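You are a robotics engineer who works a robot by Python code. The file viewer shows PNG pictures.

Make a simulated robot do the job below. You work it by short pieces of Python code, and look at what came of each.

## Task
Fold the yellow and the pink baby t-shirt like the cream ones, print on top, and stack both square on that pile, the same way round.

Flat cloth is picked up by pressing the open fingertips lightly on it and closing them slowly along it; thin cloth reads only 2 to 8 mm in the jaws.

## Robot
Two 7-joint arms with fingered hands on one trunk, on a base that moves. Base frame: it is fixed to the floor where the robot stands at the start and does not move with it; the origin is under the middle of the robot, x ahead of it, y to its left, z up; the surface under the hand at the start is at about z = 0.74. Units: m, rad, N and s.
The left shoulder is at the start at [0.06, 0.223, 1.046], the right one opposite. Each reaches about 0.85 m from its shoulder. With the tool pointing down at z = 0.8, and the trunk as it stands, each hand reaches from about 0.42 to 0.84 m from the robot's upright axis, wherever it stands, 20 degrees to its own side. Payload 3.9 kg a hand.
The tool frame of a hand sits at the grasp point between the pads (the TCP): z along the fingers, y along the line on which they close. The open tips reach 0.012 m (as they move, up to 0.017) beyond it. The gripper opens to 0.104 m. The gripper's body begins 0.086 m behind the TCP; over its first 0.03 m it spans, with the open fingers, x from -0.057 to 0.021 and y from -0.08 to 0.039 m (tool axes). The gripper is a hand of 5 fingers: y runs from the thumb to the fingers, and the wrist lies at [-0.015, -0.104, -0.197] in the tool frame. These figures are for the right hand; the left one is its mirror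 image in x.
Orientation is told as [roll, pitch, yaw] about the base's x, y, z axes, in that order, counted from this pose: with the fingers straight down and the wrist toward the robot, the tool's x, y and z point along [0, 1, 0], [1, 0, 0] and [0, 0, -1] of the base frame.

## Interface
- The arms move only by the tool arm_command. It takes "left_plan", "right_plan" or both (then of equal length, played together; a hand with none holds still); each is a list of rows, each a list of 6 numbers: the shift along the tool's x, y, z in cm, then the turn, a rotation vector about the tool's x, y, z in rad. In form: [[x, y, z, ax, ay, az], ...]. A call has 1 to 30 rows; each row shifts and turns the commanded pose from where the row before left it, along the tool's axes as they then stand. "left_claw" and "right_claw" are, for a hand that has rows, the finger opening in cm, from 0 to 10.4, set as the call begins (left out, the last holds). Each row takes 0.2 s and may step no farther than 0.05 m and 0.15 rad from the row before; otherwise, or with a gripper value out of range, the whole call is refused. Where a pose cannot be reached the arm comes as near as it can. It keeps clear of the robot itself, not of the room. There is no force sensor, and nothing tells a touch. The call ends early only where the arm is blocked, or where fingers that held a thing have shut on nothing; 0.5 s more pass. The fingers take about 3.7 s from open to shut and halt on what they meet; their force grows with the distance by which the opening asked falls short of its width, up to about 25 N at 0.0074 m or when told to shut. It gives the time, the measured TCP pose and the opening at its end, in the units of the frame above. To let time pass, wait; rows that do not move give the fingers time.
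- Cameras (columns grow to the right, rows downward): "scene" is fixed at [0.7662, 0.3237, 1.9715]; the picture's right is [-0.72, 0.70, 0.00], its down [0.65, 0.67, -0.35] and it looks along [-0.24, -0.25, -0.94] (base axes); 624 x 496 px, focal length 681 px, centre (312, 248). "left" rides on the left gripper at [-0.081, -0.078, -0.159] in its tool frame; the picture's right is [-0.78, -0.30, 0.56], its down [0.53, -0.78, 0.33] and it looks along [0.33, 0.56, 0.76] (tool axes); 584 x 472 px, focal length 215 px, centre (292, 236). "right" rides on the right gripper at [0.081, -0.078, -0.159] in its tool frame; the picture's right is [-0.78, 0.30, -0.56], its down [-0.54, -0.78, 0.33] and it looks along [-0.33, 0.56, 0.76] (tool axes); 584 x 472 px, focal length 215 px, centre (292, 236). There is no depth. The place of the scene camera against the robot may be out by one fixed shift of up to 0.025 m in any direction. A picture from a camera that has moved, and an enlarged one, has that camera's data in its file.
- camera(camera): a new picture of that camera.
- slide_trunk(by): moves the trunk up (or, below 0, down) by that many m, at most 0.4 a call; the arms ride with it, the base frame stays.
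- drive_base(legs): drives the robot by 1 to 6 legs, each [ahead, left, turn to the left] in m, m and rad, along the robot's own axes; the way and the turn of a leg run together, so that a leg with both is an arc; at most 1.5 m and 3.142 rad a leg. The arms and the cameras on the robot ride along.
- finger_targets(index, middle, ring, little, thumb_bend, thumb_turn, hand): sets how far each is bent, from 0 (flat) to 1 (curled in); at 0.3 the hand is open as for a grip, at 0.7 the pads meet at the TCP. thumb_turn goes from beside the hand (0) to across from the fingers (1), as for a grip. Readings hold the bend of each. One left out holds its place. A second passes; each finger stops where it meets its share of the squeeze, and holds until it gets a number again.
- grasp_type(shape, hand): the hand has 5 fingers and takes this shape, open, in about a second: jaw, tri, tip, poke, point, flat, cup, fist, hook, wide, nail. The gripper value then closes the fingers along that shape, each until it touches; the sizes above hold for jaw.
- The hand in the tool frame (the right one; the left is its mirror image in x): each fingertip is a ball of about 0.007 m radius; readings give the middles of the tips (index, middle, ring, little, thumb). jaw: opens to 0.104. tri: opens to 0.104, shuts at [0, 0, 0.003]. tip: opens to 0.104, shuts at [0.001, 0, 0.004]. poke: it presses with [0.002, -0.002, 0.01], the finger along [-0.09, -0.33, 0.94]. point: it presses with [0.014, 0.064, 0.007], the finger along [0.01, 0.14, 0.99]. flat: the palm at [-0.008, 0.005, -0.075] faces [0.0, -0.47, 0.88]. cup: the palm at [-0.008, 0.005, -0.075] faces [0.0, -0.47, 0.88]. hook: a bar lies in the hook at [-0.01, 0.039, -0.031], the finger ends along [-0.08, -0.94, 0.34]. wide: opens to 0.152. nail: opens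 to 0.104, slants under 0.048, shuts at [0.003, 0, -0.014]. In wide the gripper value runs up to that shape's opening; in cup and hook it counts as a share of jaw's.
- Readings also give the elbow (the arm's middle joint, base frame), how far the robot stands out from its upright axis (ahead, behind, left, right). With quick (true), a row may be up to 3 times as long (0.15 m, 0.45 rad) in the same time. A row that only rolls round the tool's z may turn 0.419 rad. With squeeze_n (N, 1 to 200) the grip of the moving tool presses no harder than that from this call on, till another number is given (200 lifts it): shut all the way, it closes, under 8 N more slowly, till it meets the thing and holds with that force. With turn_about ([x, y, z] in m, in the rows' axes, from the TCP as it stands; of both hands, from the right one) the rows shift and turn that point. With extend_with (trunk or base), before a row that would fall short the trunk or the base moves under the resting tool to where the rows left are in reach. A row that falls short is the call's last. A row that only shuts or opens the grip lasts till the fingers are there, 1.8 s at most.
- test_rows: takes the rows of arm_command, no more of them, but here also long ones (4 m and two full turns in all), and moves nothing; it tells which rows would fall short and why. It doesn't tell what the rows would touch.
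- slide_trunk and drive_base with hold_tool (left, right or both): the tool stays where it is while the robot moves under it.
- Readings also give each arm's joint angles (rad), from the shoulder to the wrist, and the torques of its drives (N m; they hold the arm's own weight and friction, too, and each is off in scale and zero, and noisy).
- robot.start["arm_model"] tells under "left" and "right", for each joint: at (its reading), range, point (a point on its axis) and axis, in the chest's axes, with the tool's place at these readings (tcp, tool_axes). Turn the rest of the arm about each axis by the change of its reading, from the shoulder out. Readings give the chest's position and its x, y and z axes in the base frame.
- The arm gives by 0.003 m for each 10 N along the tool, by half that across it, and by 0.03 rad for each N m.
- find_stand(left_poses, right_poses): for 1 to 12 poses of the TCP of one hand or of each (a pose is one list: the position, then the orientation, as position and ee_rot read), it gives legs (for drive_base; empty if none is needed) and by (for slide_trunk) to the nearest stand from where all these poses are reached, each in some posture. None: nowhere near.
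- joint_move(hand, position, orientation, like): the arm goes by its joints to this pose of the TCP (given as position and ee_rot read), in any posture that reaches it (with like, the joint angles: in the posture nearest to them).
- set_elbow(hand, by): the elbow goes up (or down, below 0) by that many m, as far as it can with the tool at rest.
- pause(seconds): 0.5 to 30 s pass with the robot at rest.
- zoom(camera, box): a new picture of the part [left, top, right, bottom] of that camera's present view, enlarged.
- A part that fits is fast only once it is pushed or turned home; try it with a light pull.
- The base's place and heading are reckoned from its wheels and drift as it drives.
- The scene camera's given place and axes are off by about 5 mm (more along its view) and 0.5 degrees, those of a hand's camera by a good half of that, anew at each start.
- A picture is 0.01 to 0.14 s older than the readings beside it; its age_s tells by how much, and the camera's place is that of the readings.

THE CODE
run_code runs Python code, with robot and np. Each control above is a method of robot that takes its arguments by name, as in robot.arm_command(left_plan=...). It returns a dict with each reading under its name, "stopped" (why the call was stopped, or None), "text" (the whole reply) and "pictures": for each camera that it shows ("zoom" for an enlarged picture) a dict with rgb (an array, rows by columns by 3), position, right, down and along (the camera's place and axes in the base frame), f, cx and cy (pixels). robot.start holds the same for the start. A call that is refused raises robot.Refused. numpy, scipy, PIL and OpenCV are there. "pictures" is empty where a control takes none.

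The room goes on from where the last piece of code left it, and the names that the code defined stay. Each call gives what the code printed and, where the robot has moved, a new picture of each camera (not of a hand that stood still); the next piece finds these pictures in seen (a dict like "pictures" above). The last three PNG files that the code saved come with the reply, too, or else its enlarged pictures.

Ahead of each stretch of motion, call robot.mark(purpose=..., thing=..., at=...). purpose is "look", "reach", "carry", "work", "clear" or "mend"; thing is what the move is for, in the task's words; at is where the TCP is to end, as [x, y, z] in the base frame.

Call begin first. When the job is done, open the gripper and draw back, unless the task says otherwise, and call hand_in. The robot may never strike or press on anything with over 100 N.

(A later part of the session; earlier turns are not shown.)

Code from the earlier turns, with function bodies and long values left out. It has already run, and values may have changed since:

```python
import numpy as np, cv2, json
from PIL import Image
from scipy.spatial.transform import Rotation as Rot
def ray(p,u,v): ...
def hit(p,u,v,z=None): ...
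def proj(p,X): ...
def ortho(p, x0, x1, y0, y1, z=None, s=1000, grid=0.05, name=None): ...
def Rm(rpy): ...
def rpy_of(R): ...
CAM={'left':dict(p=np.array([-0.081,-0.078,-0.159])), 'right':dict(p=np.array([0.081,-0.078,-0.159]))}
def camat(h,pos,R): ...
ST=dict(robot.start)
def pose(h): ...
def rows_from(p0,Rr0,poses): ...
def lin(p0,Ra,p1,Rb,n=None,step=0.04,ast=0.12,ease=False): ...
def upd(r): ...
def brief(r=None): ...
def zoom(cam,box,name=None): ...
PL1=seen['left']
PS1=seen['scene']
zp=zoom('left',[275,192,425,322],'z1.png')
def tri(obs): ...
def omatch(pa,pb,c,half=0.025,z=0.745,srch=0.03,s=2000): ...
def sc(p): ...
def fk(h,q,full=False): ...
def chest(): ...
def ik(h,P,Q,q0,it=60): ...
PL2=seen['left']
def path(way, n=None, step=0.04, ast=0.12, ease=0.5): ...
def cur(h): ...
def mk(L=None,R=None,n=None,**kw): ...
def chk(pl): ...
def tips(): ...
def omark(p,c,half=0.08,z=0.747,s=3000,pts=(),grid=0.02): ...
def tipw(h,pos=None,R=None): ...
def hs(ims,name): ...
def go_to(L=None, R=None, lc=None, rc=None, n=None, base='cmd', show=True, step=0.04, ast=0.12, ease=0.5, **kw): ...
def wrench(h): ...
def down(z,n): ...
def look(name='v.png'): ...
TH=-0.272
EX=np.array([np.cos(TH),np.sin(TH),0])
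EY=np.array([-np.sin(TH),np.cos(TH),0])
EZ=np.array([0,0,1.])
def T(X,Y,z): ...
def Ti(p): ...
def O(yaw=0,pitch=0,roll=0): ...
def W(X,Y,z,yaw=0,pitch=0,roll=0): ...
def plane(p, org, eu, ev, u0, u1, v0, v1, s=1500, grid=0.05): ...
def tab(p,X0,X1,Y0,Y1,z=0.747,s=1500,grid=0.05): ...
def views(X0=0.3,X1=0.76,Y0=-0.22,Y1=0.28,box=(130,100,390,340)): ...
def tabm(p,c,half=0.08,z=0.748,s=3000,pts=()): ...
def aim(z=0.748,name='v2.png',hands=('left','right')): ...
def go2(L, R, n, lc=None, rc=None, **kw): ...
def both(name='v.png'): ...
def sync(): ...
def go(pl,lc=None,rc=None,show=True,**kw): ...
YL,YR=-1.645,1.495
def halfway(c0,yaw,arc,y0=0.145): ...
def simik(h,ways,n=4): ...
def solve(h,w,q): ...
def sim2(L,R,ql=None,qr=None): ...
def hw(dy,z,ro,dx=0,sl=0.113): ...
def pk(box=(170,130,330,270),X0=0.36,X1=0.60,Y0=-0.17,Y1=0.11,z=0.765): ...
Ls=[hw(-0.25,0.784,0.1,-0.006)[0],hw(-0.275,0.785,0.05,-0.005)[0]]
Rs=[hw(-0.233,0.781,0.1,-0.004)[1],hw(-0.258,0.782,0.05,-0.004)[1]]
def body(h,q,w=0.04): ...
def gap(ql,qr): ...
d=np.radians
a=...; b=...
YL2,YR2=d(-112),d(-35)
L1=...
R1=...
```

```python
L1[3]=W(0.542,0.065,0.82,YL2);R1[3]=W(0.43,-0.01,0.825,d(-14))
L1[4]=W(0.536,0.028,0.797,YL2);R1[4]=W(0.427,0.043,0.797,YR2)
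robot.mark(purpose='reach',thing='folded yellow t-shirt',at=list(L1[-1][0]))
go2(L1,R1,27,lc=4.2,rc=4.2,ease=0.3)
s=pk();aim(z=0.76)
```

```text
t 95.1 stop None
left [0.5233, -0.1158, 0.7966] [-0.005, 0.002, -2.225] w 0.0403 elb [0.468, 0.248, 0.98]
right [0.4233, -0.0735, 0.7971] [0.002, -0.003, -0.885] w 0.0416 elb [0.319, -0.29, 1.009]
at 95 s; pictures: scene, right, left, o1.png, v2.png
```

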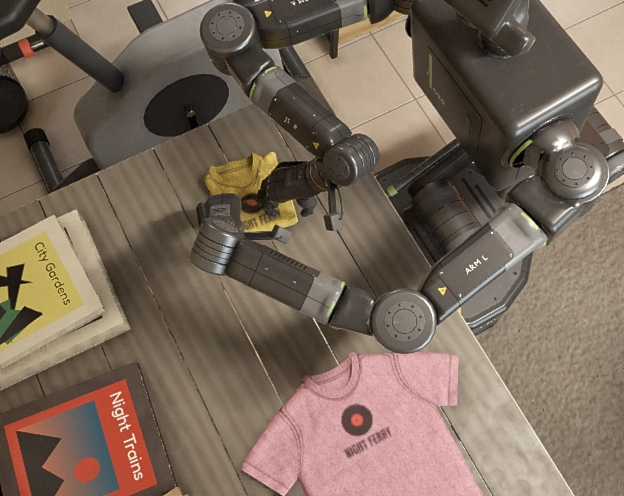

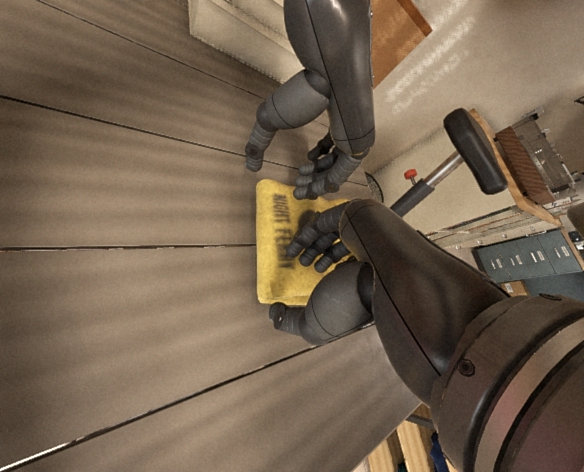

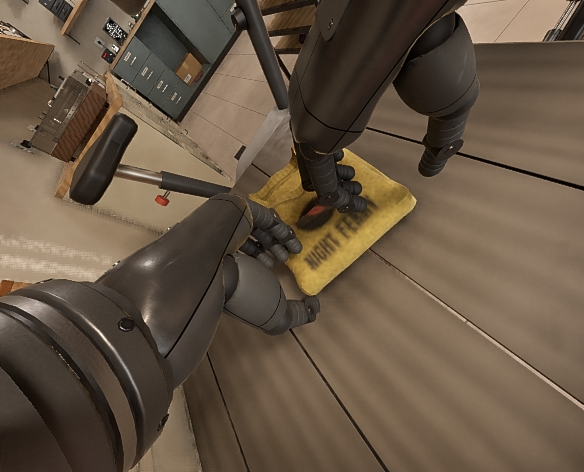

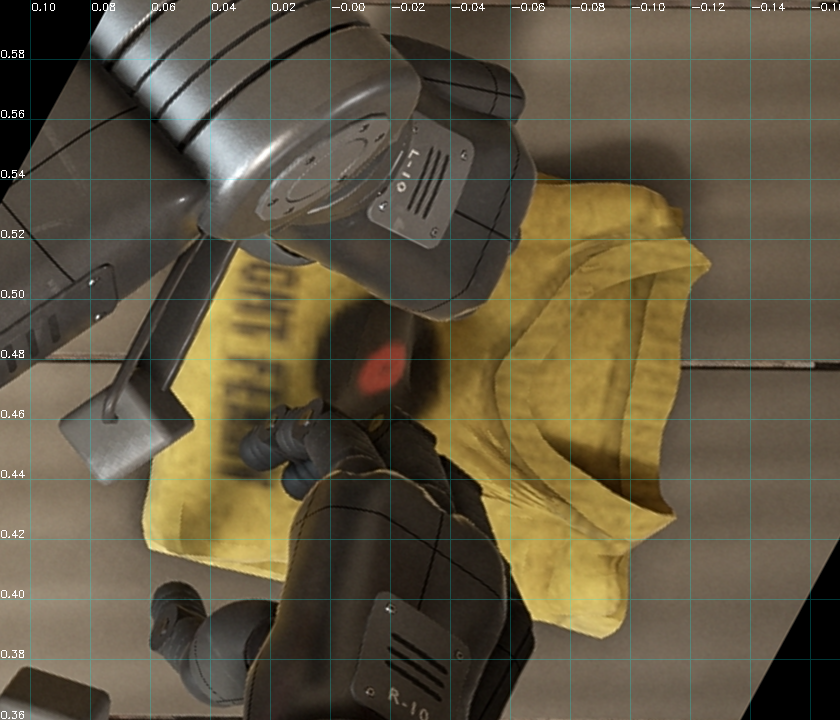

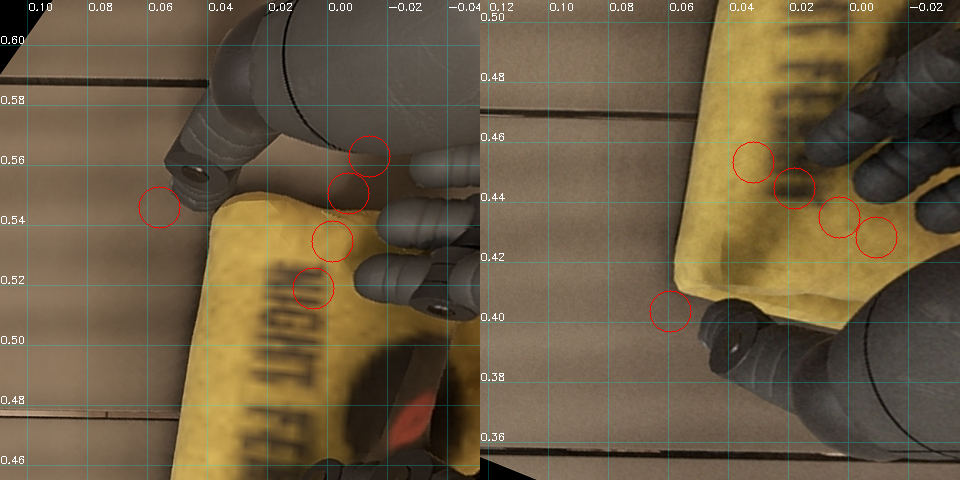

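```python
def Wl(X,Y,z,yaw,own=0):
    # own: tilt about the tool's own x (negative: thumb lower)
    return (T(X,Y,z),(Rot.from_euler('z',TH+yaw)*Rot.from_euler('y',own)).as_euler('xyz'))
Ld=Wl(0.526,0.023,0.7525,YL2,-0.05);Rd=Wl(0.421,0.029,0.7525,YR2,-0.05)
Le=Wl(0.5225,0.014,0.7525,YL2,-0.05);Re=Wl(0.426,0.026,0.7525,YR2,-0.05)
sim2([Ld,Le],[Rd,Re]);go2([Ld,Le],[Rd,Re],8,test=True)
```

```text
[0.526 0.023 0.752] e 0.000 0.000 mg 0.62 0.24 gap 0.024 [ 1.43  0.22 -1.35  1.19  1.85 -1.23 -1.13] [ 1.85  0.17 -2.02  2.12  1.06 -1.76  2.6 ]
[0.522 0.014 0.752] e 0.000 0.000 mg 0.60 0.33 gap 0.021 [ 1.43  0.2  -1.35  1.19  1.84 -1.22 -1.11] [ 1.93  0.15 -2.08  2.11  1.1  -1.68  2.63]
left_plan 8 max step 1.03 0.011
right_plan 8 max step 1.06 0.011
every row is in reach
left fingertips at the last pose, as now bent (base frame): [[0.485, -0.144, 0.75], [0.498, -0.155, 0.75], [0.512, -0.165, 0.753], [0.522, -0.174, 0.766], [0.524, -0.103, 0.748]]
right fingertips at the last pose, as now bent (base frame): [[0.44, -0.108, 0.75], [0.427, -0.118, 0.75], [0.415, -0.13, 0.754], [0.404, -0.14, 0.766], [0.4, -0.067, 0.748]]
at 95 s; pictures: scene
```

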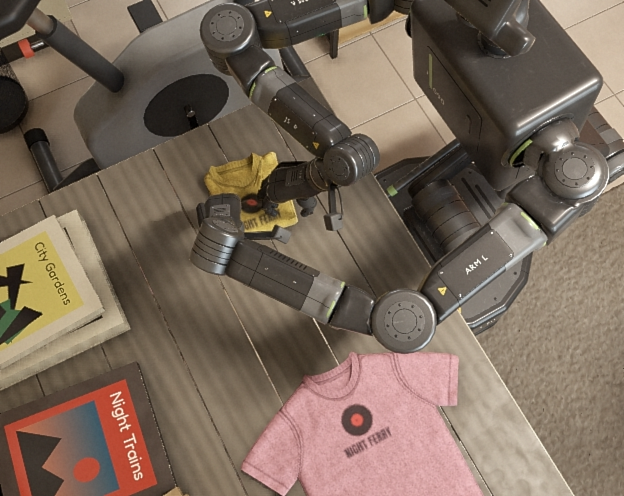

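```python
Ld=Wl(0.526,0.023,0.7535,YL2,-0.05);Rd=Wl(0.421,0.029,0.7535,YR2,-0.05)
Le=Wl(0.5225,0.014,0.7535,YL2,-0.05);Re=Wl(0.426,0.026,0.7535,YR2,-0.05)
robot.mark(purpose='reach',thing='folded yellow t-shirt',at=list(Le[0]))
go2([Wl(0.527,0.024,0.778,YL2,-0.04),Ld],[Wl(0.421,0.03,0.778,YR2,-0.04),Rd],6,ease=1);tips()
def close2(name='v.png'):
    a=zoom('left',[220,120,460,380]);b=zoom('right',[170,120,410,380]);hs([a['rgb'],b['rgb']],name)
close2('v0.png')
go2([Le],[Re],9,lc=0,rc=0,ease=0);tips();close2();s=pk()
```

```text
t 96.6 stop None
left [0.512, -0.1186, 0.7575] [-0.002, -0.052, -2.229] w 0.0405 elb [0.461, 0.252, 0.952]
right [0.4138, -0.0848, 0.7569] [0.004, -0.056, -0.883] w 0.042 elb [0.324, -0.284, 1.034]
left tips tool [[-0.0058, 0.0274, 0.0041], [0.0106, 0.0275, 0.0025], [0.0283, 0.0276, -0.0003], [0.0419, 0.0295, -0.0115], [0.0002, -0.029, 0.0031]]
   base [[0.4905, -0.1369, 0.7548], [0.5035, -0.1469, 0.7564], [0.5175, -0.1577, 0.7592], [0.5275, -0.1671, 0.7704], [0.5298, -0.0959, 0.7529]] bend [0.55, 0.54, 0.54, 0.54, 0.55, 1.0] tq [15.01, 1.36, 5.24, 0.96, -0.19, 0.21, -0.2]
right tips tool [[0.0056, 0.0275, 0.0038], [-0.0108, 0.0277, 0.0029], [-0.0283, 0.0292, 0.0005], [-0.0423, 0.0307, -0.0124], [-0.0001, -0.029, 0.003]]
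   base [[0.4357, -0.1026, 0.7547], [0.4231, -0.1131, 0.7555], [0.4105, -0.1253, 0.7579], [0.4001, -0.1348, 0.7708], [0.3955, -0.0626, 0.7523]] bend [0.54, 0.54, 0.54, 0.54, 0.55, 1.0] tq [11.22, 0.62, 2.95, 0.61, 0.08, 0.12, -0.04]
t 99.2 stop None
left [0.5055, -0.1268, 0.7576] [0.0, -0.059, -2.224] w 0.0087 elb [0.46, 0.248, 0.951]
right [0.418, -0.0895, 0.757] [0.004, -0.063, -0.88] w 0.0074 elb [0.325, -0.283, 1.049]
left tips tool [[-0.0063, 0.0143, 0.0032], [0.0117, 0.0138, 0.0032], [0.0284, 0.0093, 0.0006], [0.0435, 0.012, -0.0125], [-0.0022, -0.0027, 0.0021]]
   base [[0.4917, -0.1345, 0.7552], [0.5063, -0.145, 0.7552], [0.5224, -0.1515, 0.7575], [0.5332, -0.1622, 0.7708], [0.5053, -0.1234, 0.7553]] bend [0.65, 0.65, 0.69, 0.69, 0.72, 1.0] tq [14.41, 1.34, 4.26, 0.37, -0.51, 0.61, -0.34]
right tips tool [[0.0067, 0.0203, 0.0037], [-0.0107, 0.0146, 0.0031], [-0.0277, 0.0025, 0.001], [-0.043, 0.0022, -0.0132], [-0.0007, -0.0054, 0.0041]]
   base [[0.4362, -0.101, 0.7546], [0.4192, -0.1077, 0.7548], [0.3983, -0.1091, 0.756], [0.3857, -0.118, 0.7701], [0.4142, -0.086, 0.7526]] bend [0.6, 0.64, 0.71, 0.72, 0.7, 1.0] tq [10.36, 0.5, 2.46, 0.88, 0.35, 0.08, -0.06]
at 101 s; pictures: scene, right, left, v0.png, v.png, o1.png
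```

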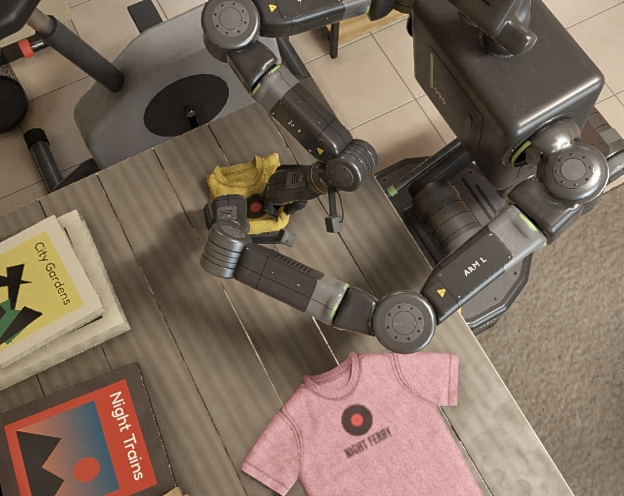

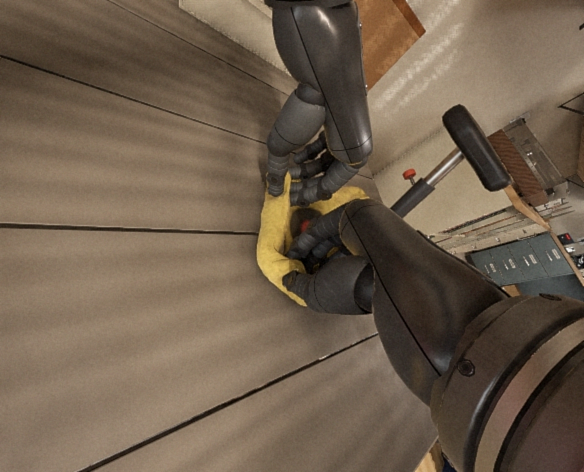

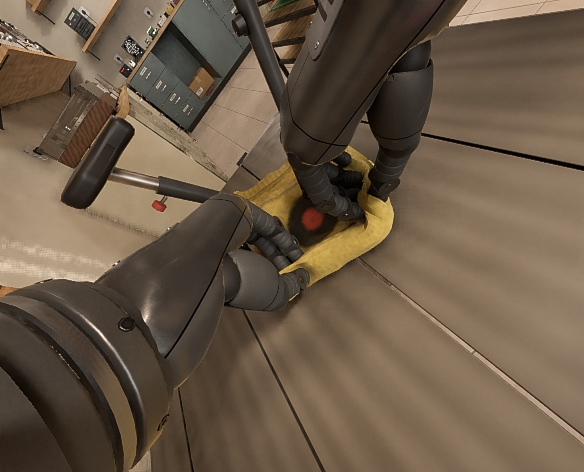

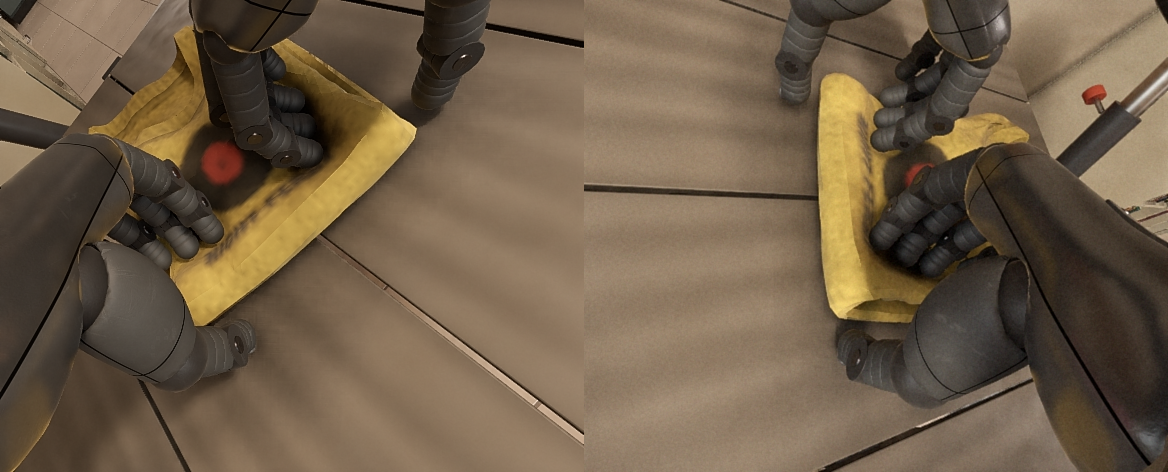

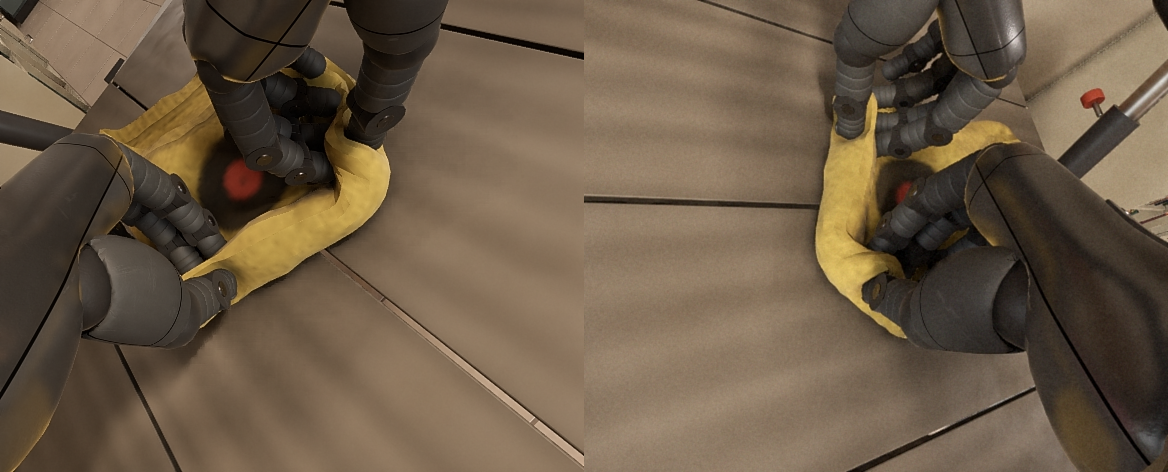

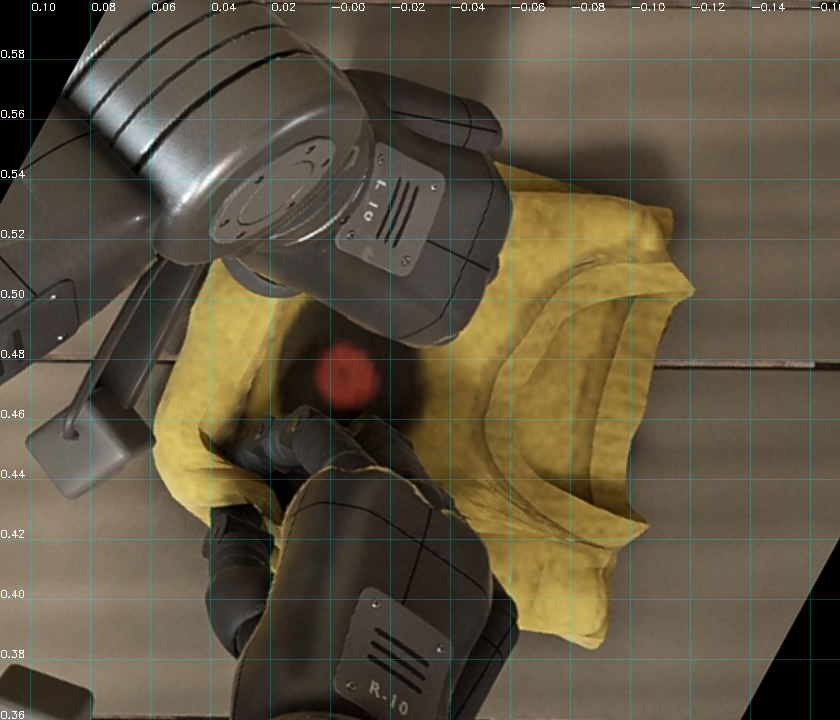

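```python
robot.mark(purpose='carry',thing='folded yellow t-shirt',at=list(T(0.38,0.90,0.80)))
go2([Wl(0.5225,0.02,0.79,YL2,-0.05),Wl(0.524,0.03,0.87,YL2,-0.05)],[Wl(0.426,0.032,0.79,YR2,-0.05),Wl(0.4275,0.042,0.87,YR2,-0.05)],9);close2();s=pk(z=0.82);zoom('scene',[170,120,330,270],'z1.png');
```

```text
t 102.9 stop None
left [0.5125, -0.1111, 0.869] [-0.002, -0.051, -2.222] w 0.0082 elb [0.474, 0.262, 1.006]
right [0.4228, -0.0745, 0.8701] [0.002, -0.056, -0.881] w 0.0072 elb [0.307, -0.263, 1.17]
at 103 s; pictures: scene, right, left, v.png, o1.png, z1.png
```

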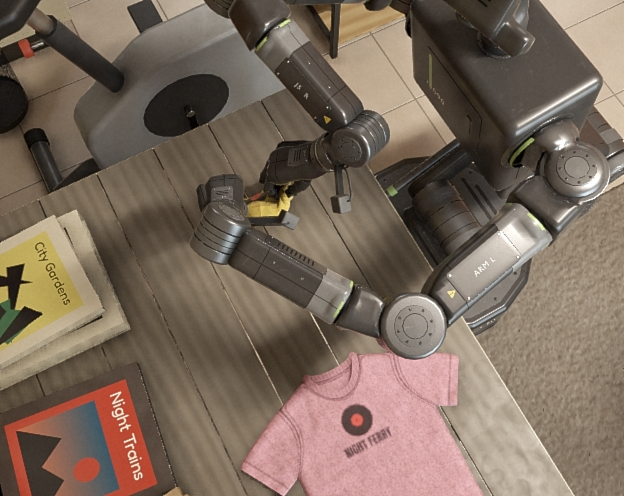

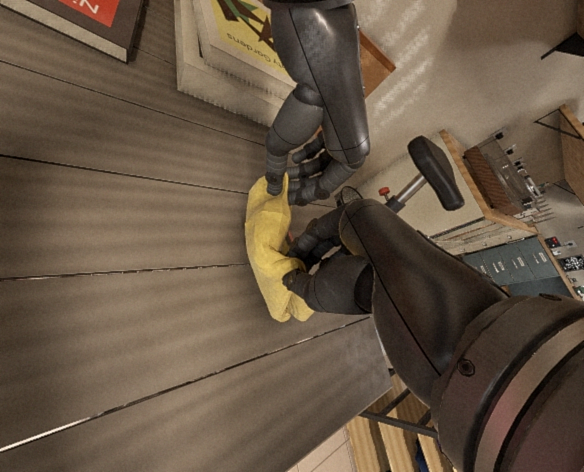

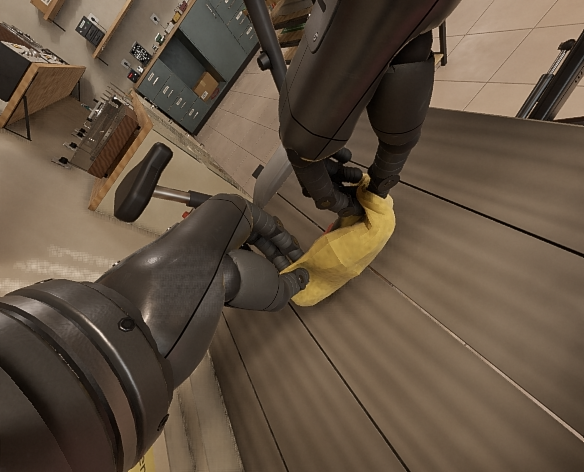

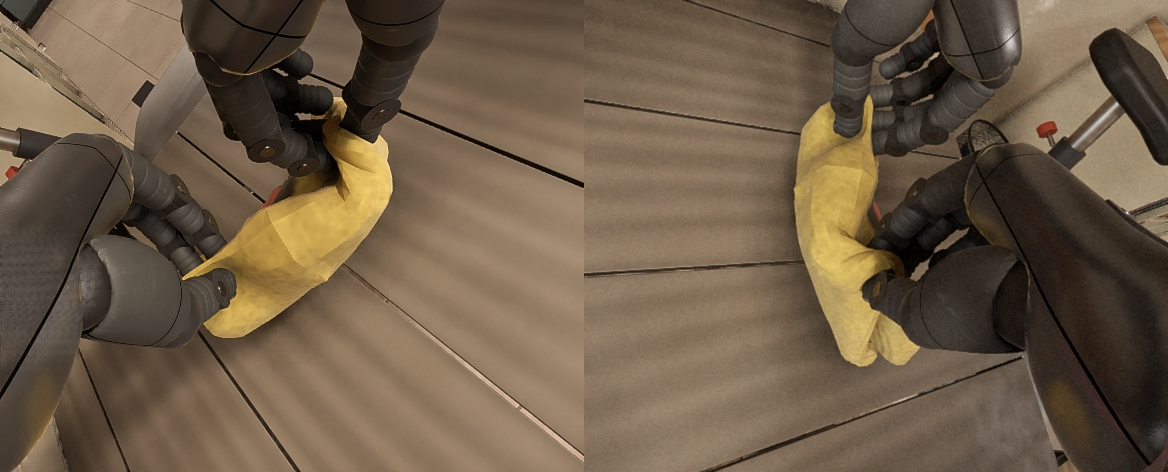

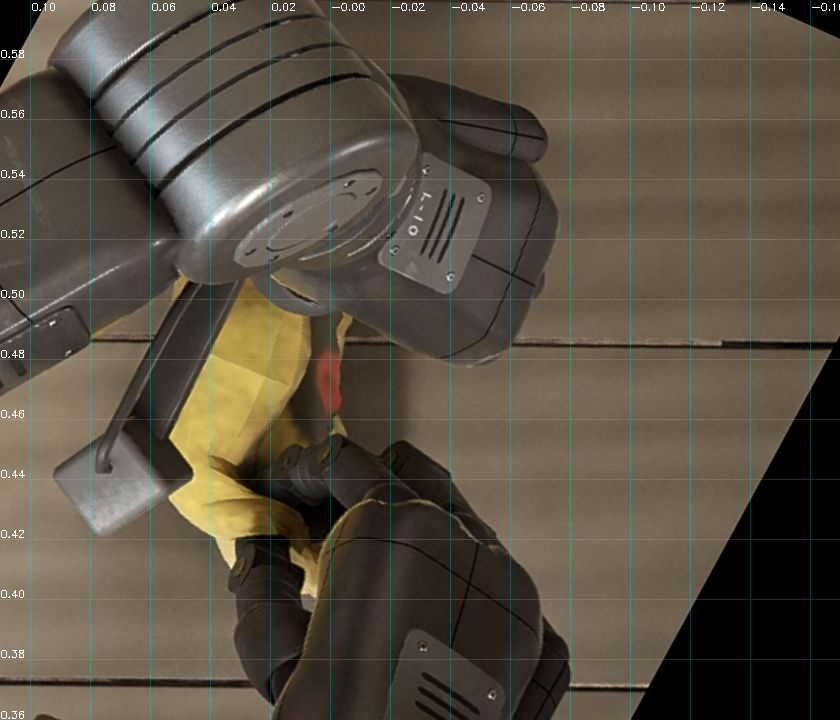

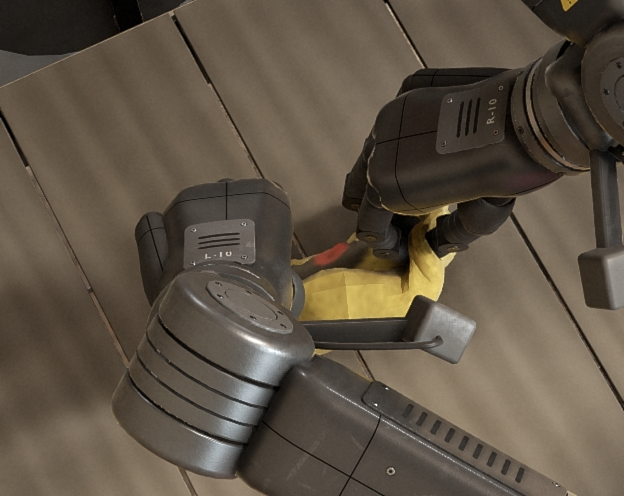

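```python
def pair(X,Y,z,phi,tilt=0,half=0.0486,aL=d(-15),aR=d(62),own=-0.05):
    l=np.array([-np.sin(phi),np.cos(phi)]);out=[]
    for s,a in((1,aL),(-1,aR)):
        R=Rot.from_euler('z',TH+phi)*Rot.from_euler('y',tilt)*Rot.from_euler('z',a)*Rot.from_euler('y',own)
        out.append((T(X+s*half*l[0],Y+s*half*l[1],z),R.as_euler('xyz')))
    return out
ps=[pair(0.48,0.045,0.925,d(-92)),pair(0.51,0.07,0.955,d(-60)),pair(0.56,0.09,0.965,d(-20))]
L1=[p[0] for p in ps];R1=[p[1] for p in ps]
sim2(L1,R1);go2(L1,R1,18,test=True)
```

```text
[0.529 0.043 0.925] e 0.000 0.000 mg 0.61 0.33 gap 0.021 [ 1.69  0.29 -1.23  1.31  1.95 -1.4  -0.85] [ 2.34  0.21 -1.84  2.1   1.5  -1.67  2.32]
[0.552 0.094 0.955] e 0.000 0.000 mg 0.82 0.38 gap 0.021 [ 1.77  0.52 -1.28  1.55  1.77 -1.19 -0.28] [ 2.33  0.45 -1.8   2.13  1.33 -1.38  1.68]
[0.577 0.136 0.965] e 0.000 0.000 mg 0.77 0.69 gap 0.021 [ 1.91  0.62 -1.43  1.75  1.37 -1.17  0.58] [ 2.18  0.6  -1.75  1.82  1.57 -0.94  0.56]
left_plan 18 max step 1.86 0.115
right_plan 18 max step 1.83 0.115
every row is in reach
left fingertips at the last pose, as now bent (base frame): [[0.597, -0.038, 0.961], [0.61, -0.026, 0.962], [0.619, -0.013, 0.965], [0.632, -0.004, 0.978], [0.588, -0.022, 0.963]]
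right fingertips at the last pose, as now bent (base frame): [[0.548, -0.091, 0.963], [0.553, -0.105, 0.962], [0.558, -0.121, 0.966], [0.566, -0.134, 0.979], [0.537, -0.103, 0.964]]
at 103 s; pictures: scene
```

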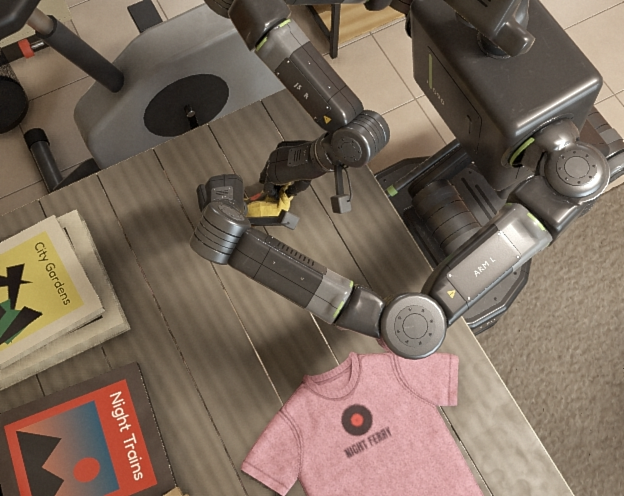

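```python
# check the later lay-down in the robot's own frame (shift of the base by -0.07,+0.64)
ps=[pair(0.55+0.073,0.86-0.64,0.95,0,-0.2),pair(0.47+0.073,0.22,0.87,0,-0.2),pair(0.38+0.073,0.22,0.80,0,-0.1)]
sim2([p[0] for p in ps],[p[1] for p in ps],ql=[1.91,0.62,-1.43,1.75,1.37,-1.17,0.58],qr=[2.18,0.6,-1.75,1.82,1.57,-0.94,0.56])
ps=[pair(0.48,0.045,0.925,d(-92)),pair(0.52,0.10,0.958,d(-52)),pair(0.60,0.20,0.97,d(0),-0.1)]
L1=[p[0] for p in ps];R1=[p[1] for p in ps]
go2(L1,R1,24);close2();zoom('scene',[200,180,400,380],'z1.png');
```

```text
[0.623 0.269 0.95 ] e 0.000 0.000 mg 0.65 0.62 gap 0.021 [ 1.86  0.91 -1.48  1.87  1.04 -1.07  0.82] [ 2.02  0.22 -1.69  1.34  1.62 -0.79  0.04]
[0.543 0.269 0.87 ] e 0.000 0.000 mg 0.31 0.70 gap 0.021 [ 1.71  1.06 -1.55  2.2   0.76 -1.07  1.08] [ 2.01  0.29 -1.86  1.73  1.22 -0.67  0.55]
[0.453 0.269 0.8  ] e 0.000 0.000 mg 0.08 0.54 gap 0.021 [ 1.56  1.16 -1.64  2.43  0.57 -1.12  1.24] [ 1.9   0.31 -1.91  1.97  0.92 -0.74  0.9 ]
t 108.5 stop None
left [0.6439, 0.0795, 0.9694] [0.03, -0.148, -0.534] w 0.008 elb [0.43, 0.45, 1.081]
right [0.6185, -0.0149, 0.9701] [-0.091, -0.098, 0.817] w 0.0068 elb [0.306, -0.298, 1.126]
at 110 s; pictures: scene, right, left, v.png, z1.png
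```

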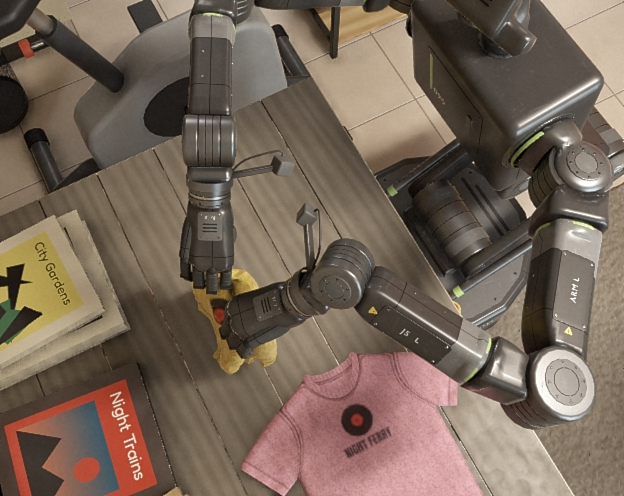

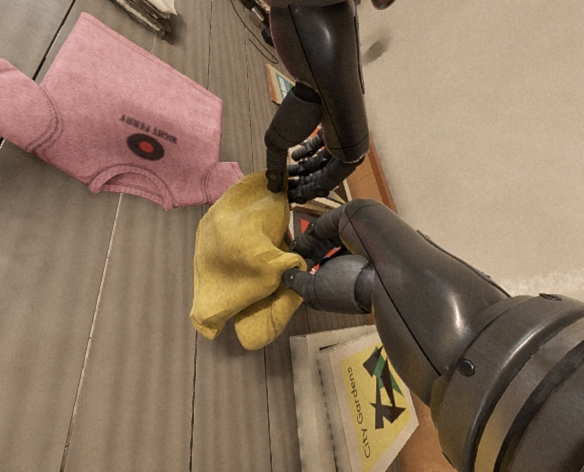

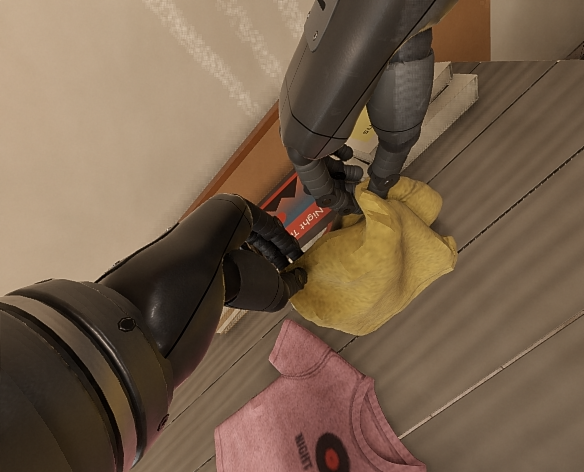

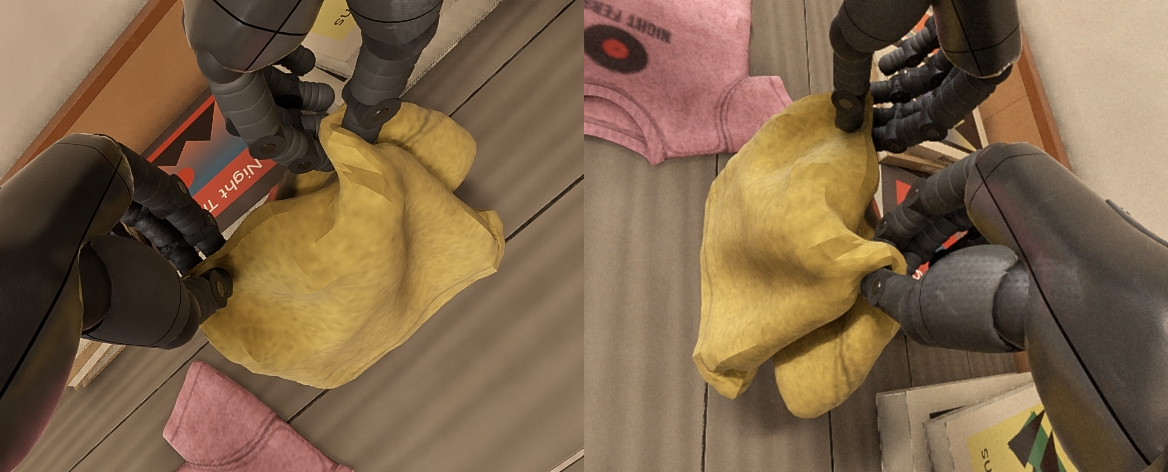

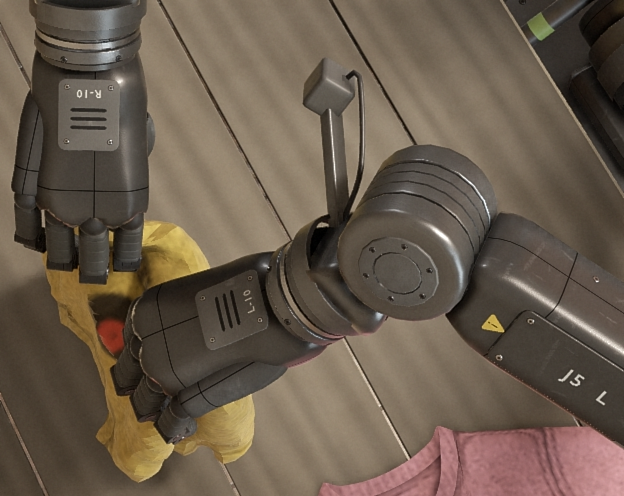

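```python
a=zoom('left',[220,120,480,380]);b=zoom('right',[150,120,410,380]);c=sc(zoom('scene',[170,250,310,390]))
hs([a['rgb'],b['rgb']],'v.png');Image.fromarray(c['rgb']).save('z1.png')
SL,SR,SS=seen['left'],seen['right'],sc(seen['scene'])
for nm,ob in dict(hemR=[(SL,(455,256)),(SR,(209,337))],shR=[(SL,(441,205)),(SR,(255,348))],hemL=[(SL,(362,334)),(SR,(197,232)),(SS,(275,362))]).items():
    X,e=tri(ob);print(nm,Ti(X).round(3),e)
print(Ti(pose('left')[0]),Ti(pose('right')[0]))
for nm,uv in dict(shL=(233,373),colL=(214,357),hemL=(273,364)).items(): print(nm,[Ti(hit(SS,*uv,z)).round(3) for z in(0.81,0.84)])
```

```text
hemR [0.595 0.112 0.783] [[-3.9, -5.3], [-5.9, -1.0]]
shR [0.617 0.093 0.867] [[-3.9, -5.4], [-6.3, -0.9]]
hemL [0.587 0.279 0.771] [[4.2, 2.3], [0.6, -3.1], [-3.2, 0.3]]
[0.598869   0.24956639 0.9694    ] [0.59976417 0.15181304 0.9701    ]
shL [array([0.655, 0.271, 0.81 ]), array([0.654, 0.278, 0.84 ])]
colL [array([0.671, 0.231, 0.81 ]), array([0.671, 0.238, 0.84 ])]
hemL [array([0.588, 0.29 , 0.81 ]), array([0.589, 0.296, 0.84 ])]
at 110 s; pictures: v.png, z1.png
```

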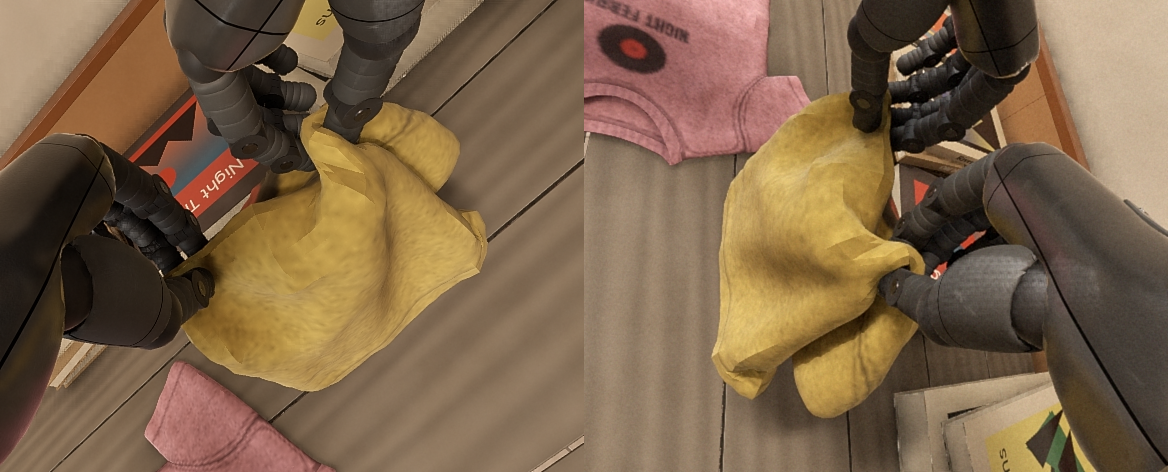

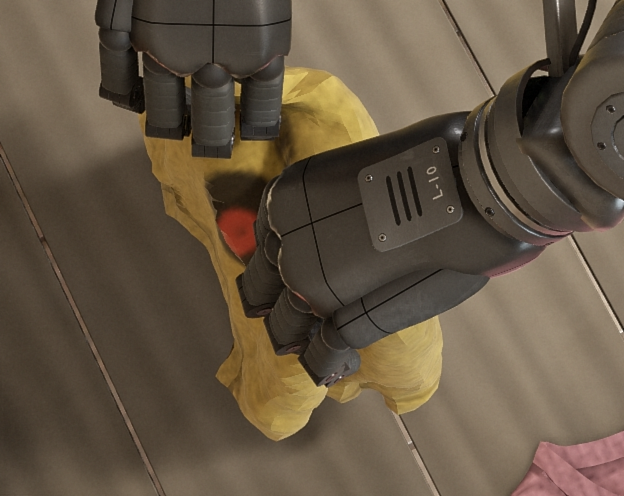

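```python
for uv in[(253,408),(245,425),(228,470),(212,430),(206,442),(215,470)]: print(uv,Ti(hit(PL1,*uv,0.04)).round(2),Ti(hit(PL1,*uv,0.10)).round(2))
Image.fromarray(cv2.resize(PL1['rgb'][330:472,120:340],None,fx=4,fy=4,interpolation=cv2.INTER_CUBIC)).save('z1.png')
ims=[plane(p,0.04*EZ,EX,EY,-1.0,0.6,0.2,2.0,s=330,grid=0.2) for p in(PL1,PL2,sc(PS1))]
hs(ims,'o1.png')
```

```text
(253, 408) [-0.58  1.06  0.04] [-0.52  1.03  0.1 ]
(245, 425) [-0.67  1.03  0.04] [-0.61  1.01  0.1 ]
(228, 470) [-0.89  0.95  0.04] [-0.82  0.93  0.1 ]
(212, 430) [-0.92  1.16  0.04] [-0.84  1.14  0.1 ]
(206, 442) [-0.99  1.15  0.04] [-0.92  1.12  0.1 ]
(215, 470) [-0.98  1.    0.04] [-0.91  0.98  0.1 ]
at 110 s; pictures: z1.png, o1.png
```

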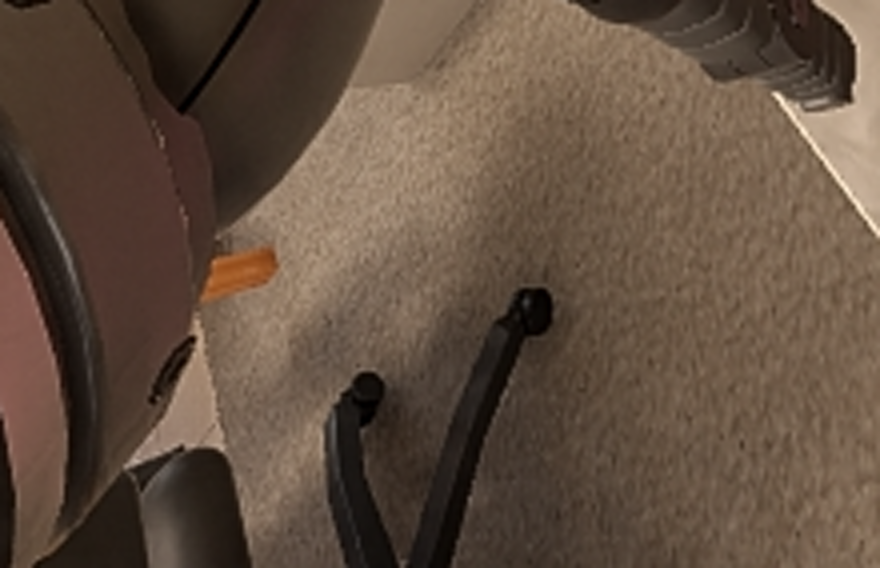

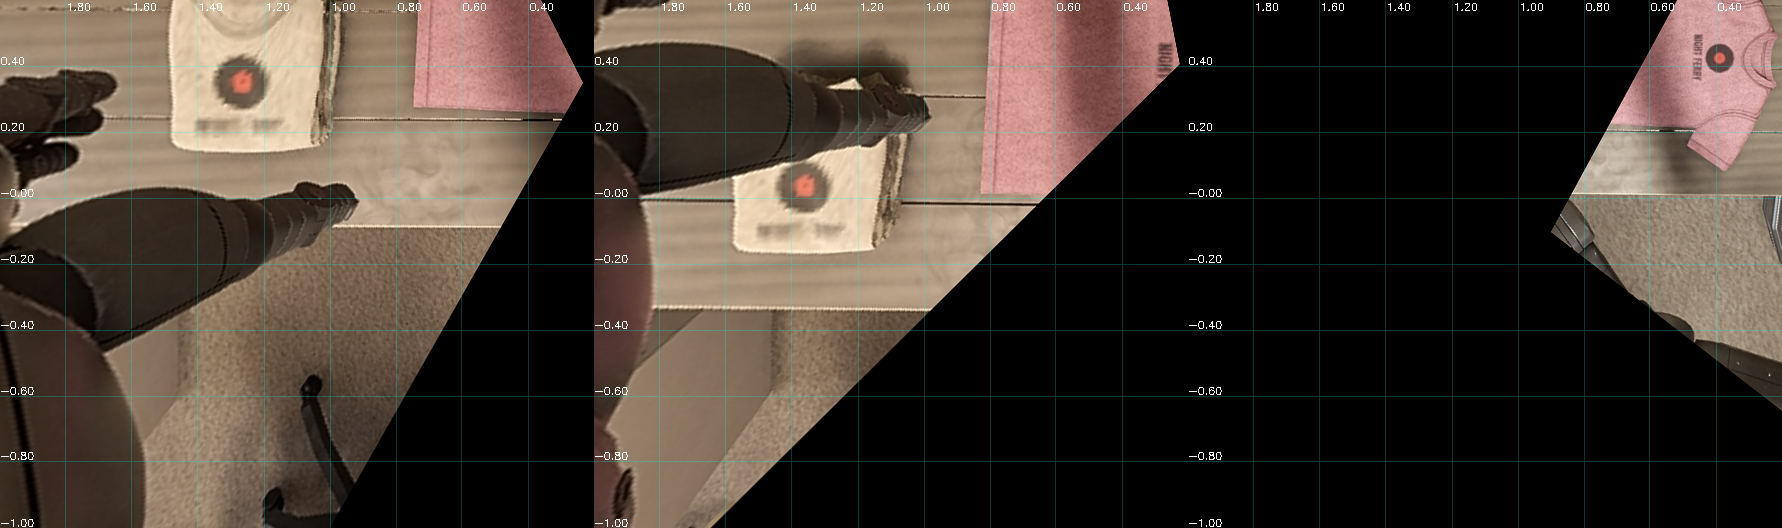

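```python
def inrobot(X,Y,phi,b):
    # pose as seen from the present stand, if the base stood at b=(X,Y,heading)
    c,s=np.cos(-b[2]),np.sin(-b[2]);dx,dy=X-b[0],Y-b[1]
    B=Ti(np.array(ST['robot x, y, heading'][:2]));h=ST['robot x, y, heading'][2]-TH
    x,y=c*dx-s*dy,s*dx+c*dy
    return B[0]+np.cos(h)*x-np.sin(h)*y,B[1]+np.sin(h)*x+np.cos(h)*y,phi-b[2]+h
for b in[(-0.04,0.84,0),(-0.04,0.74,d(10)),(-0.04,0.68,d(20)),(-0.05,0.74,0)]:
    print(b);ps=[]
    for X,z,t in[(0.57,0.97,-0.1),(0.47,0.88,-0.2),(0.38,0.805,-0.2),(0.38,0.805,0)]:
        x,y,ph=inrobot(X,0.86,0,b);ps.append(pair(x,y,z,ph,t))
    sim2([p[0] for p in ps],[p[1] for p in ps])
```

```text
(-0.04, 0.84, 0)
[0.613 0.156 0.97 ] e 0.000 0.000 mg 0.72 0.90 gap 0.021 [ 1.89  0.59 -1.43  1.75  1.08 -1.28  0.95] [ 1.97  0.5  -1.54  1.46  1.75 -0.98 -0.14]
[0.513 0.157 0.88 ] e 0.000 0.000 mg 0.27 0.49 gap 0.021 [ 1.74  0.72 -1.56  2.25  0.69 -1.37  1.34] [ 1.93  0.68 -1.73  2.02  1.23 -0.77  0.38]
[0.423 0.157 0.805] e 0.001 0.000 mg 0.02 0.19 gap 0.021 [ 1.56  0.7  -1.73  2.49  0.36 -1.56  1.57] [ 1.75  0.73 -1.8   2.32  0.74 -0.86  0.76]
[0.423 0.157 0.805] e 0.000 0.000 mg 0.11 0.31 gap 0.021 [ 1.62  0.72 -1.65  2.41  0.68 -1.45  1.49] [ 1.84  0.71 -1.84  2.2   1.11 -0.76  0.61]
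(-0.04, 0.74, np.float64(0.17453292519943295))
[0.633 0.148 0.97 ] e 0.000 0.000 mg 0.85 0.92 gap 0.021 [ 1.87  0.58 -1.41  1.64  1.18 -1.15  0.69] [ 2.02  0.51 -1.61  1.52  1.62 -0.95  0.12]
[0.535 0.165 0.88 ] e 0.000 0.000 mg 0.35 0.47 gap 0.021 [ 1.7   0.81 -1.51  2.17  0.77 -1.13  1.08] [ 1.98  0.61 -1.78  2.04  1.05 -0.86  0.72]
[0.446 0.181 0.805] e 0.000 0.000 mg 0.07 0.22 gap 0.021 [ 1.5   0.92 -1.63  2.45  0.4  -1.21  1.28] [ 1.8   0.56 -1.85  2.3   0.63 -1.04  1.09]
[0.446 0.181 0.805] e 0.000 0.000 mg 0.17 0.32 gap 0.021 [ 1.6   0.88 -1.61  2.35  0.76 -1.2   1.18] [ 1.85  0.59 -1.85  2.2   0.93 -0.87  0.97]
(-0.04, 0.68, np.float64(0.3490658503988659))
[0.654 0.093 0.97 ] e 0.000 0.000 mg 0.83 0.90 gap 0.021 [ 1.86  0.43 -1.4   1.44  1.29 -1.07  0.46] [ 2.07  0.62 -1.67  1.6   1.54 -0.96  0.3 ]
[0.56  0.128 0.88 ] e 0.000 0.000 mg 0.51 0.44 gap 0.021 [ 1.69  0.72 -1.5   2.01  0.88 -0.98  0.85] [ 2.02  0.65 -1.82  2.08  0.98 -0.94  0.89]
[0.476 0.159 0.805] e 0.000 0.000 mg 0.21 0.21 gap 0.021 [ 1.5   0.89 -1.58  2.3   0.53 -0.99  1.05] [ 1.84  0.55 -1.89  2.3   0.6  -1.14  1.26]
[0.476 0.159 0.805] e 0.000 0.000 mg 0.32 0.30 gap 0.021 [ 1.62  0.82 -1.6   2.19  0.88 -1.04  0.93] [ 1.87  0.6  -1.87  2.22  0.86 -0.96  1.16]
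(-0.05, 0.74, 0)
[0.624 0.256 0.97 ] e 0.000 0.000 mg 0.75 0.62 gap 0.021 [ 1.87  0.83 -1.41  1.76  1.17 -1.19  0.73] [ 1.97  0.22 -1.56  1.25  1.7  -0.95 -0.06]
[0.524 0.257 0.88 ] e 0.000 0.000 mg 0.24 0.68 gap 0.021 [ 1.69  1.05 -1.5   2.27  0.76 -1.15  1.1 ] [ 1.97  0.36 -1.77  1.83  1.17 -0.76  0.58]
[0.434 0.257 0.805] e 0.025 0.000 mg 0.02 0.39 gap 0.036 [ 1.46  1.16 -1.63  2.49  0.36 -1.21  1.33] [ 1.82  0.36 -1.84  2.12  0.72 -0.91  0.98]
[0.434 0.257 0.805] e 0.000 0.000 mg 0.07 0.51 gap 0.021 [ 1.57  1.12 -1.59  2.44  0.73 -1.2   1.21] [ 1.87  0.36 -1.86  2.01  1.06 -0.76  0.83]
at 110 s; pictures: none, as the robot has not moved
```

```python
BT=(-0.04,0.68,d(20))
x,y,ph=inrobot(0.585,0.86,0,BT);p=pair(x,y,0.98,ph,-0.1)
robot.mark(purpose='carry',thing='folded yellow t-shirt',at=list(T(0.38,0.86,0.81)))
go2([p[0]],[p[1]],7)
def drive_to(X,Y,h):
    B=Ti(np.array(ST['robot x, y, heading'][:2]));h0=ST['robot x, y, heading'][2]-TH
    dth=h-h0;a=-(h0+dth/2);dx,dy=X-B[0],Y-B[1];k=np.sinc(dth/2/np.pi)
    leg=[float((np.cos(a)*dx-np.sin(a)*dy)/k),float((np.sin(a)*dx+np.cos(a)*dy)/k),float(dth)];print(leg)
    r=upd(robot.drive_base(legs=[leg]));sync();brief(r);print('base',Ti(np.array(ST['robot x, y, heading'][:2])),ST['robot x, y, heading'][2]-TH,ST['stands out']);return r
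r=drive_to(*BT);print(r['text'][-400:])
```

```text
t 111.7 stop None
left [0.6674, -0.0925, 0.9789] [0.028, -0.147, -0.885] w 0.008 elb [0.473, 0.308, 1.092]
right [0.6099, -0.1728, 0.9813] [-0.089, -0.099, 0.462] w 0.0068 elb [0.239, -0.379, 1.135]
[0.05917232410299754, 0.5911399742038428, 0.3540658503988659]
t 116.0 stop None
left [0.8024, 0.735, 0.9787] [0.024, -0.145, -0.515] w 0.008 elb [0.475, 1.037, 1.092]
right [0.7779, 0.6398, 0.981] [-0.089, -0.098, 0.836] w 0.0068 elb [0.505, 0.307, 1.134]
base [-0.04024486  0.68289414  0.        ] 0.368 [0.72, 0.42, 0.4, 0.48]
2, -1.642, 1.566, 1.557, -0.979, 0.251]
right_joint torques: [16.03, 0.41, 6.59, -1.77, -0.1, 0.79, -0.04]
right_elbow: [0.505, 0.307, 1.134]
trunk travel left (down, up): [-0.171, 0.221]
robot x, y, heading: [0.1447, 0.6686, 0.096]
stands out: [0.72, 0.42, 0.4, 0.48]
chest position: [0.1845, 0.666, 1.0557]
chest axes: [[0.9767, 0.0968, -0.1914], [-0.097, 0.9953, 0.0084], [0.1913, 0.0104, 0.9815]]
at 116 s; pictures: scene, right, left
```

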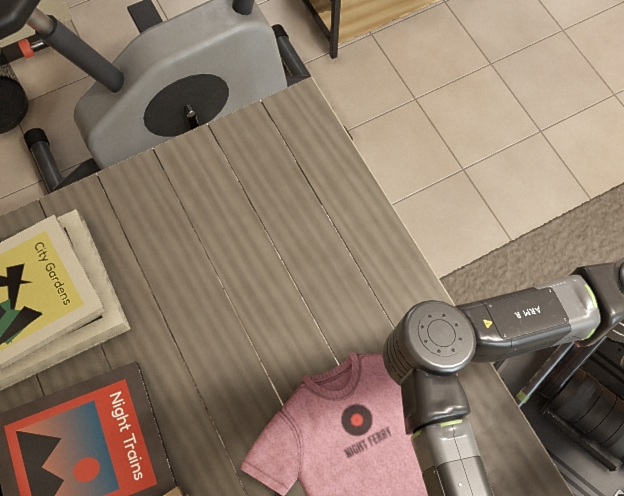

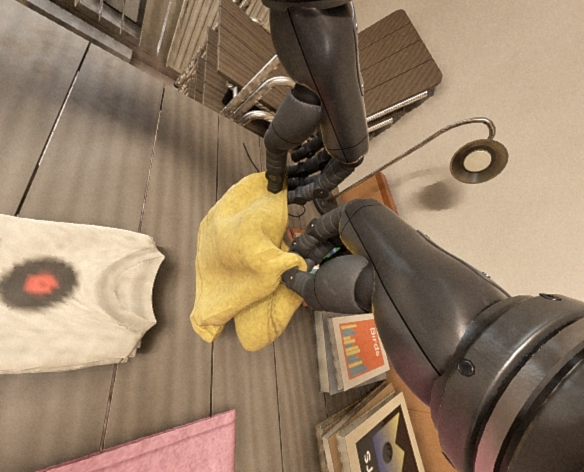

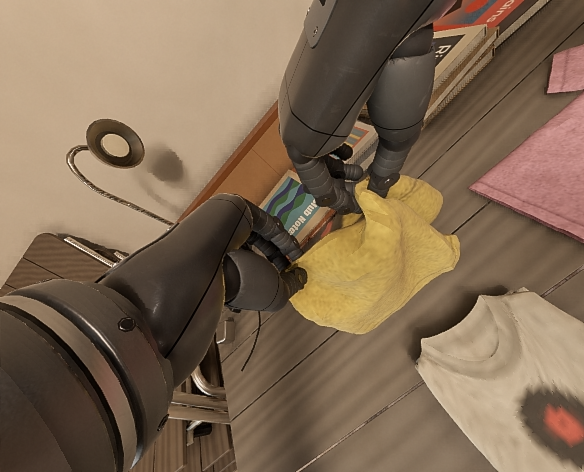

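```python
a=zoom('left',[384,270,584,472]);b=zoom('right',[0,195,200,395])
PILE_L,PILE_R=a,b
hs([tab(q,0.31,0.56,0.75,0.97,z=0.778,s=2600,grid=0.02) for q in(a,b,zp)],'o1.png');hs([a['rgb'],b['rgb']],'v.png')
SL,SR=seen['left'],seen['right']
for c in[(0.405,0.86),(0.43,0.86),(0.47,0.86),(0.51,0.82),(0.51,0.90)]:
    w=T(c[0],c[1],0);ua,ub,m,dd=omatch(a,b,w[:2],half=0.018,z=0.778,srch=0.02);X,e=tri([(a,ua),(b,ub)]);print(c,round(m,2),Ti(X).round(4),e)
print(Ti(pose('left')[0]),Ti(pose('right')[0]))
```

```text
(0.405, 0.86) 0.75 [0.4067 0.8603 0.7975] [[4.6, 4.7], [4.6, 0.5]]
(0.43, 0.86) 1.0 [0.4308 0.8603 0.7987] [[2.4, 2.6], [2.7, 0.3]]
(0.47, 0.86) 0.93 [0.4687 0.8603 0.7952] [[1.5, 1.7], [1.8, 0.2]]
(0.51, 0.82) 0.98 [0.5074 0.8218 0.7914] [[1.0, 1.0], [1.3, 0.1]]
(0.51, 0.9) 0.95 [0.5068 0.8982 0.7959] [[0.7, 0.9], [1.0, 0.2]]
[0.57543621 0.92354963 0.9787    ] [0.57741323 0.82526748 0.981     ]
at 118 s; pictures: o1.png, v.png
```

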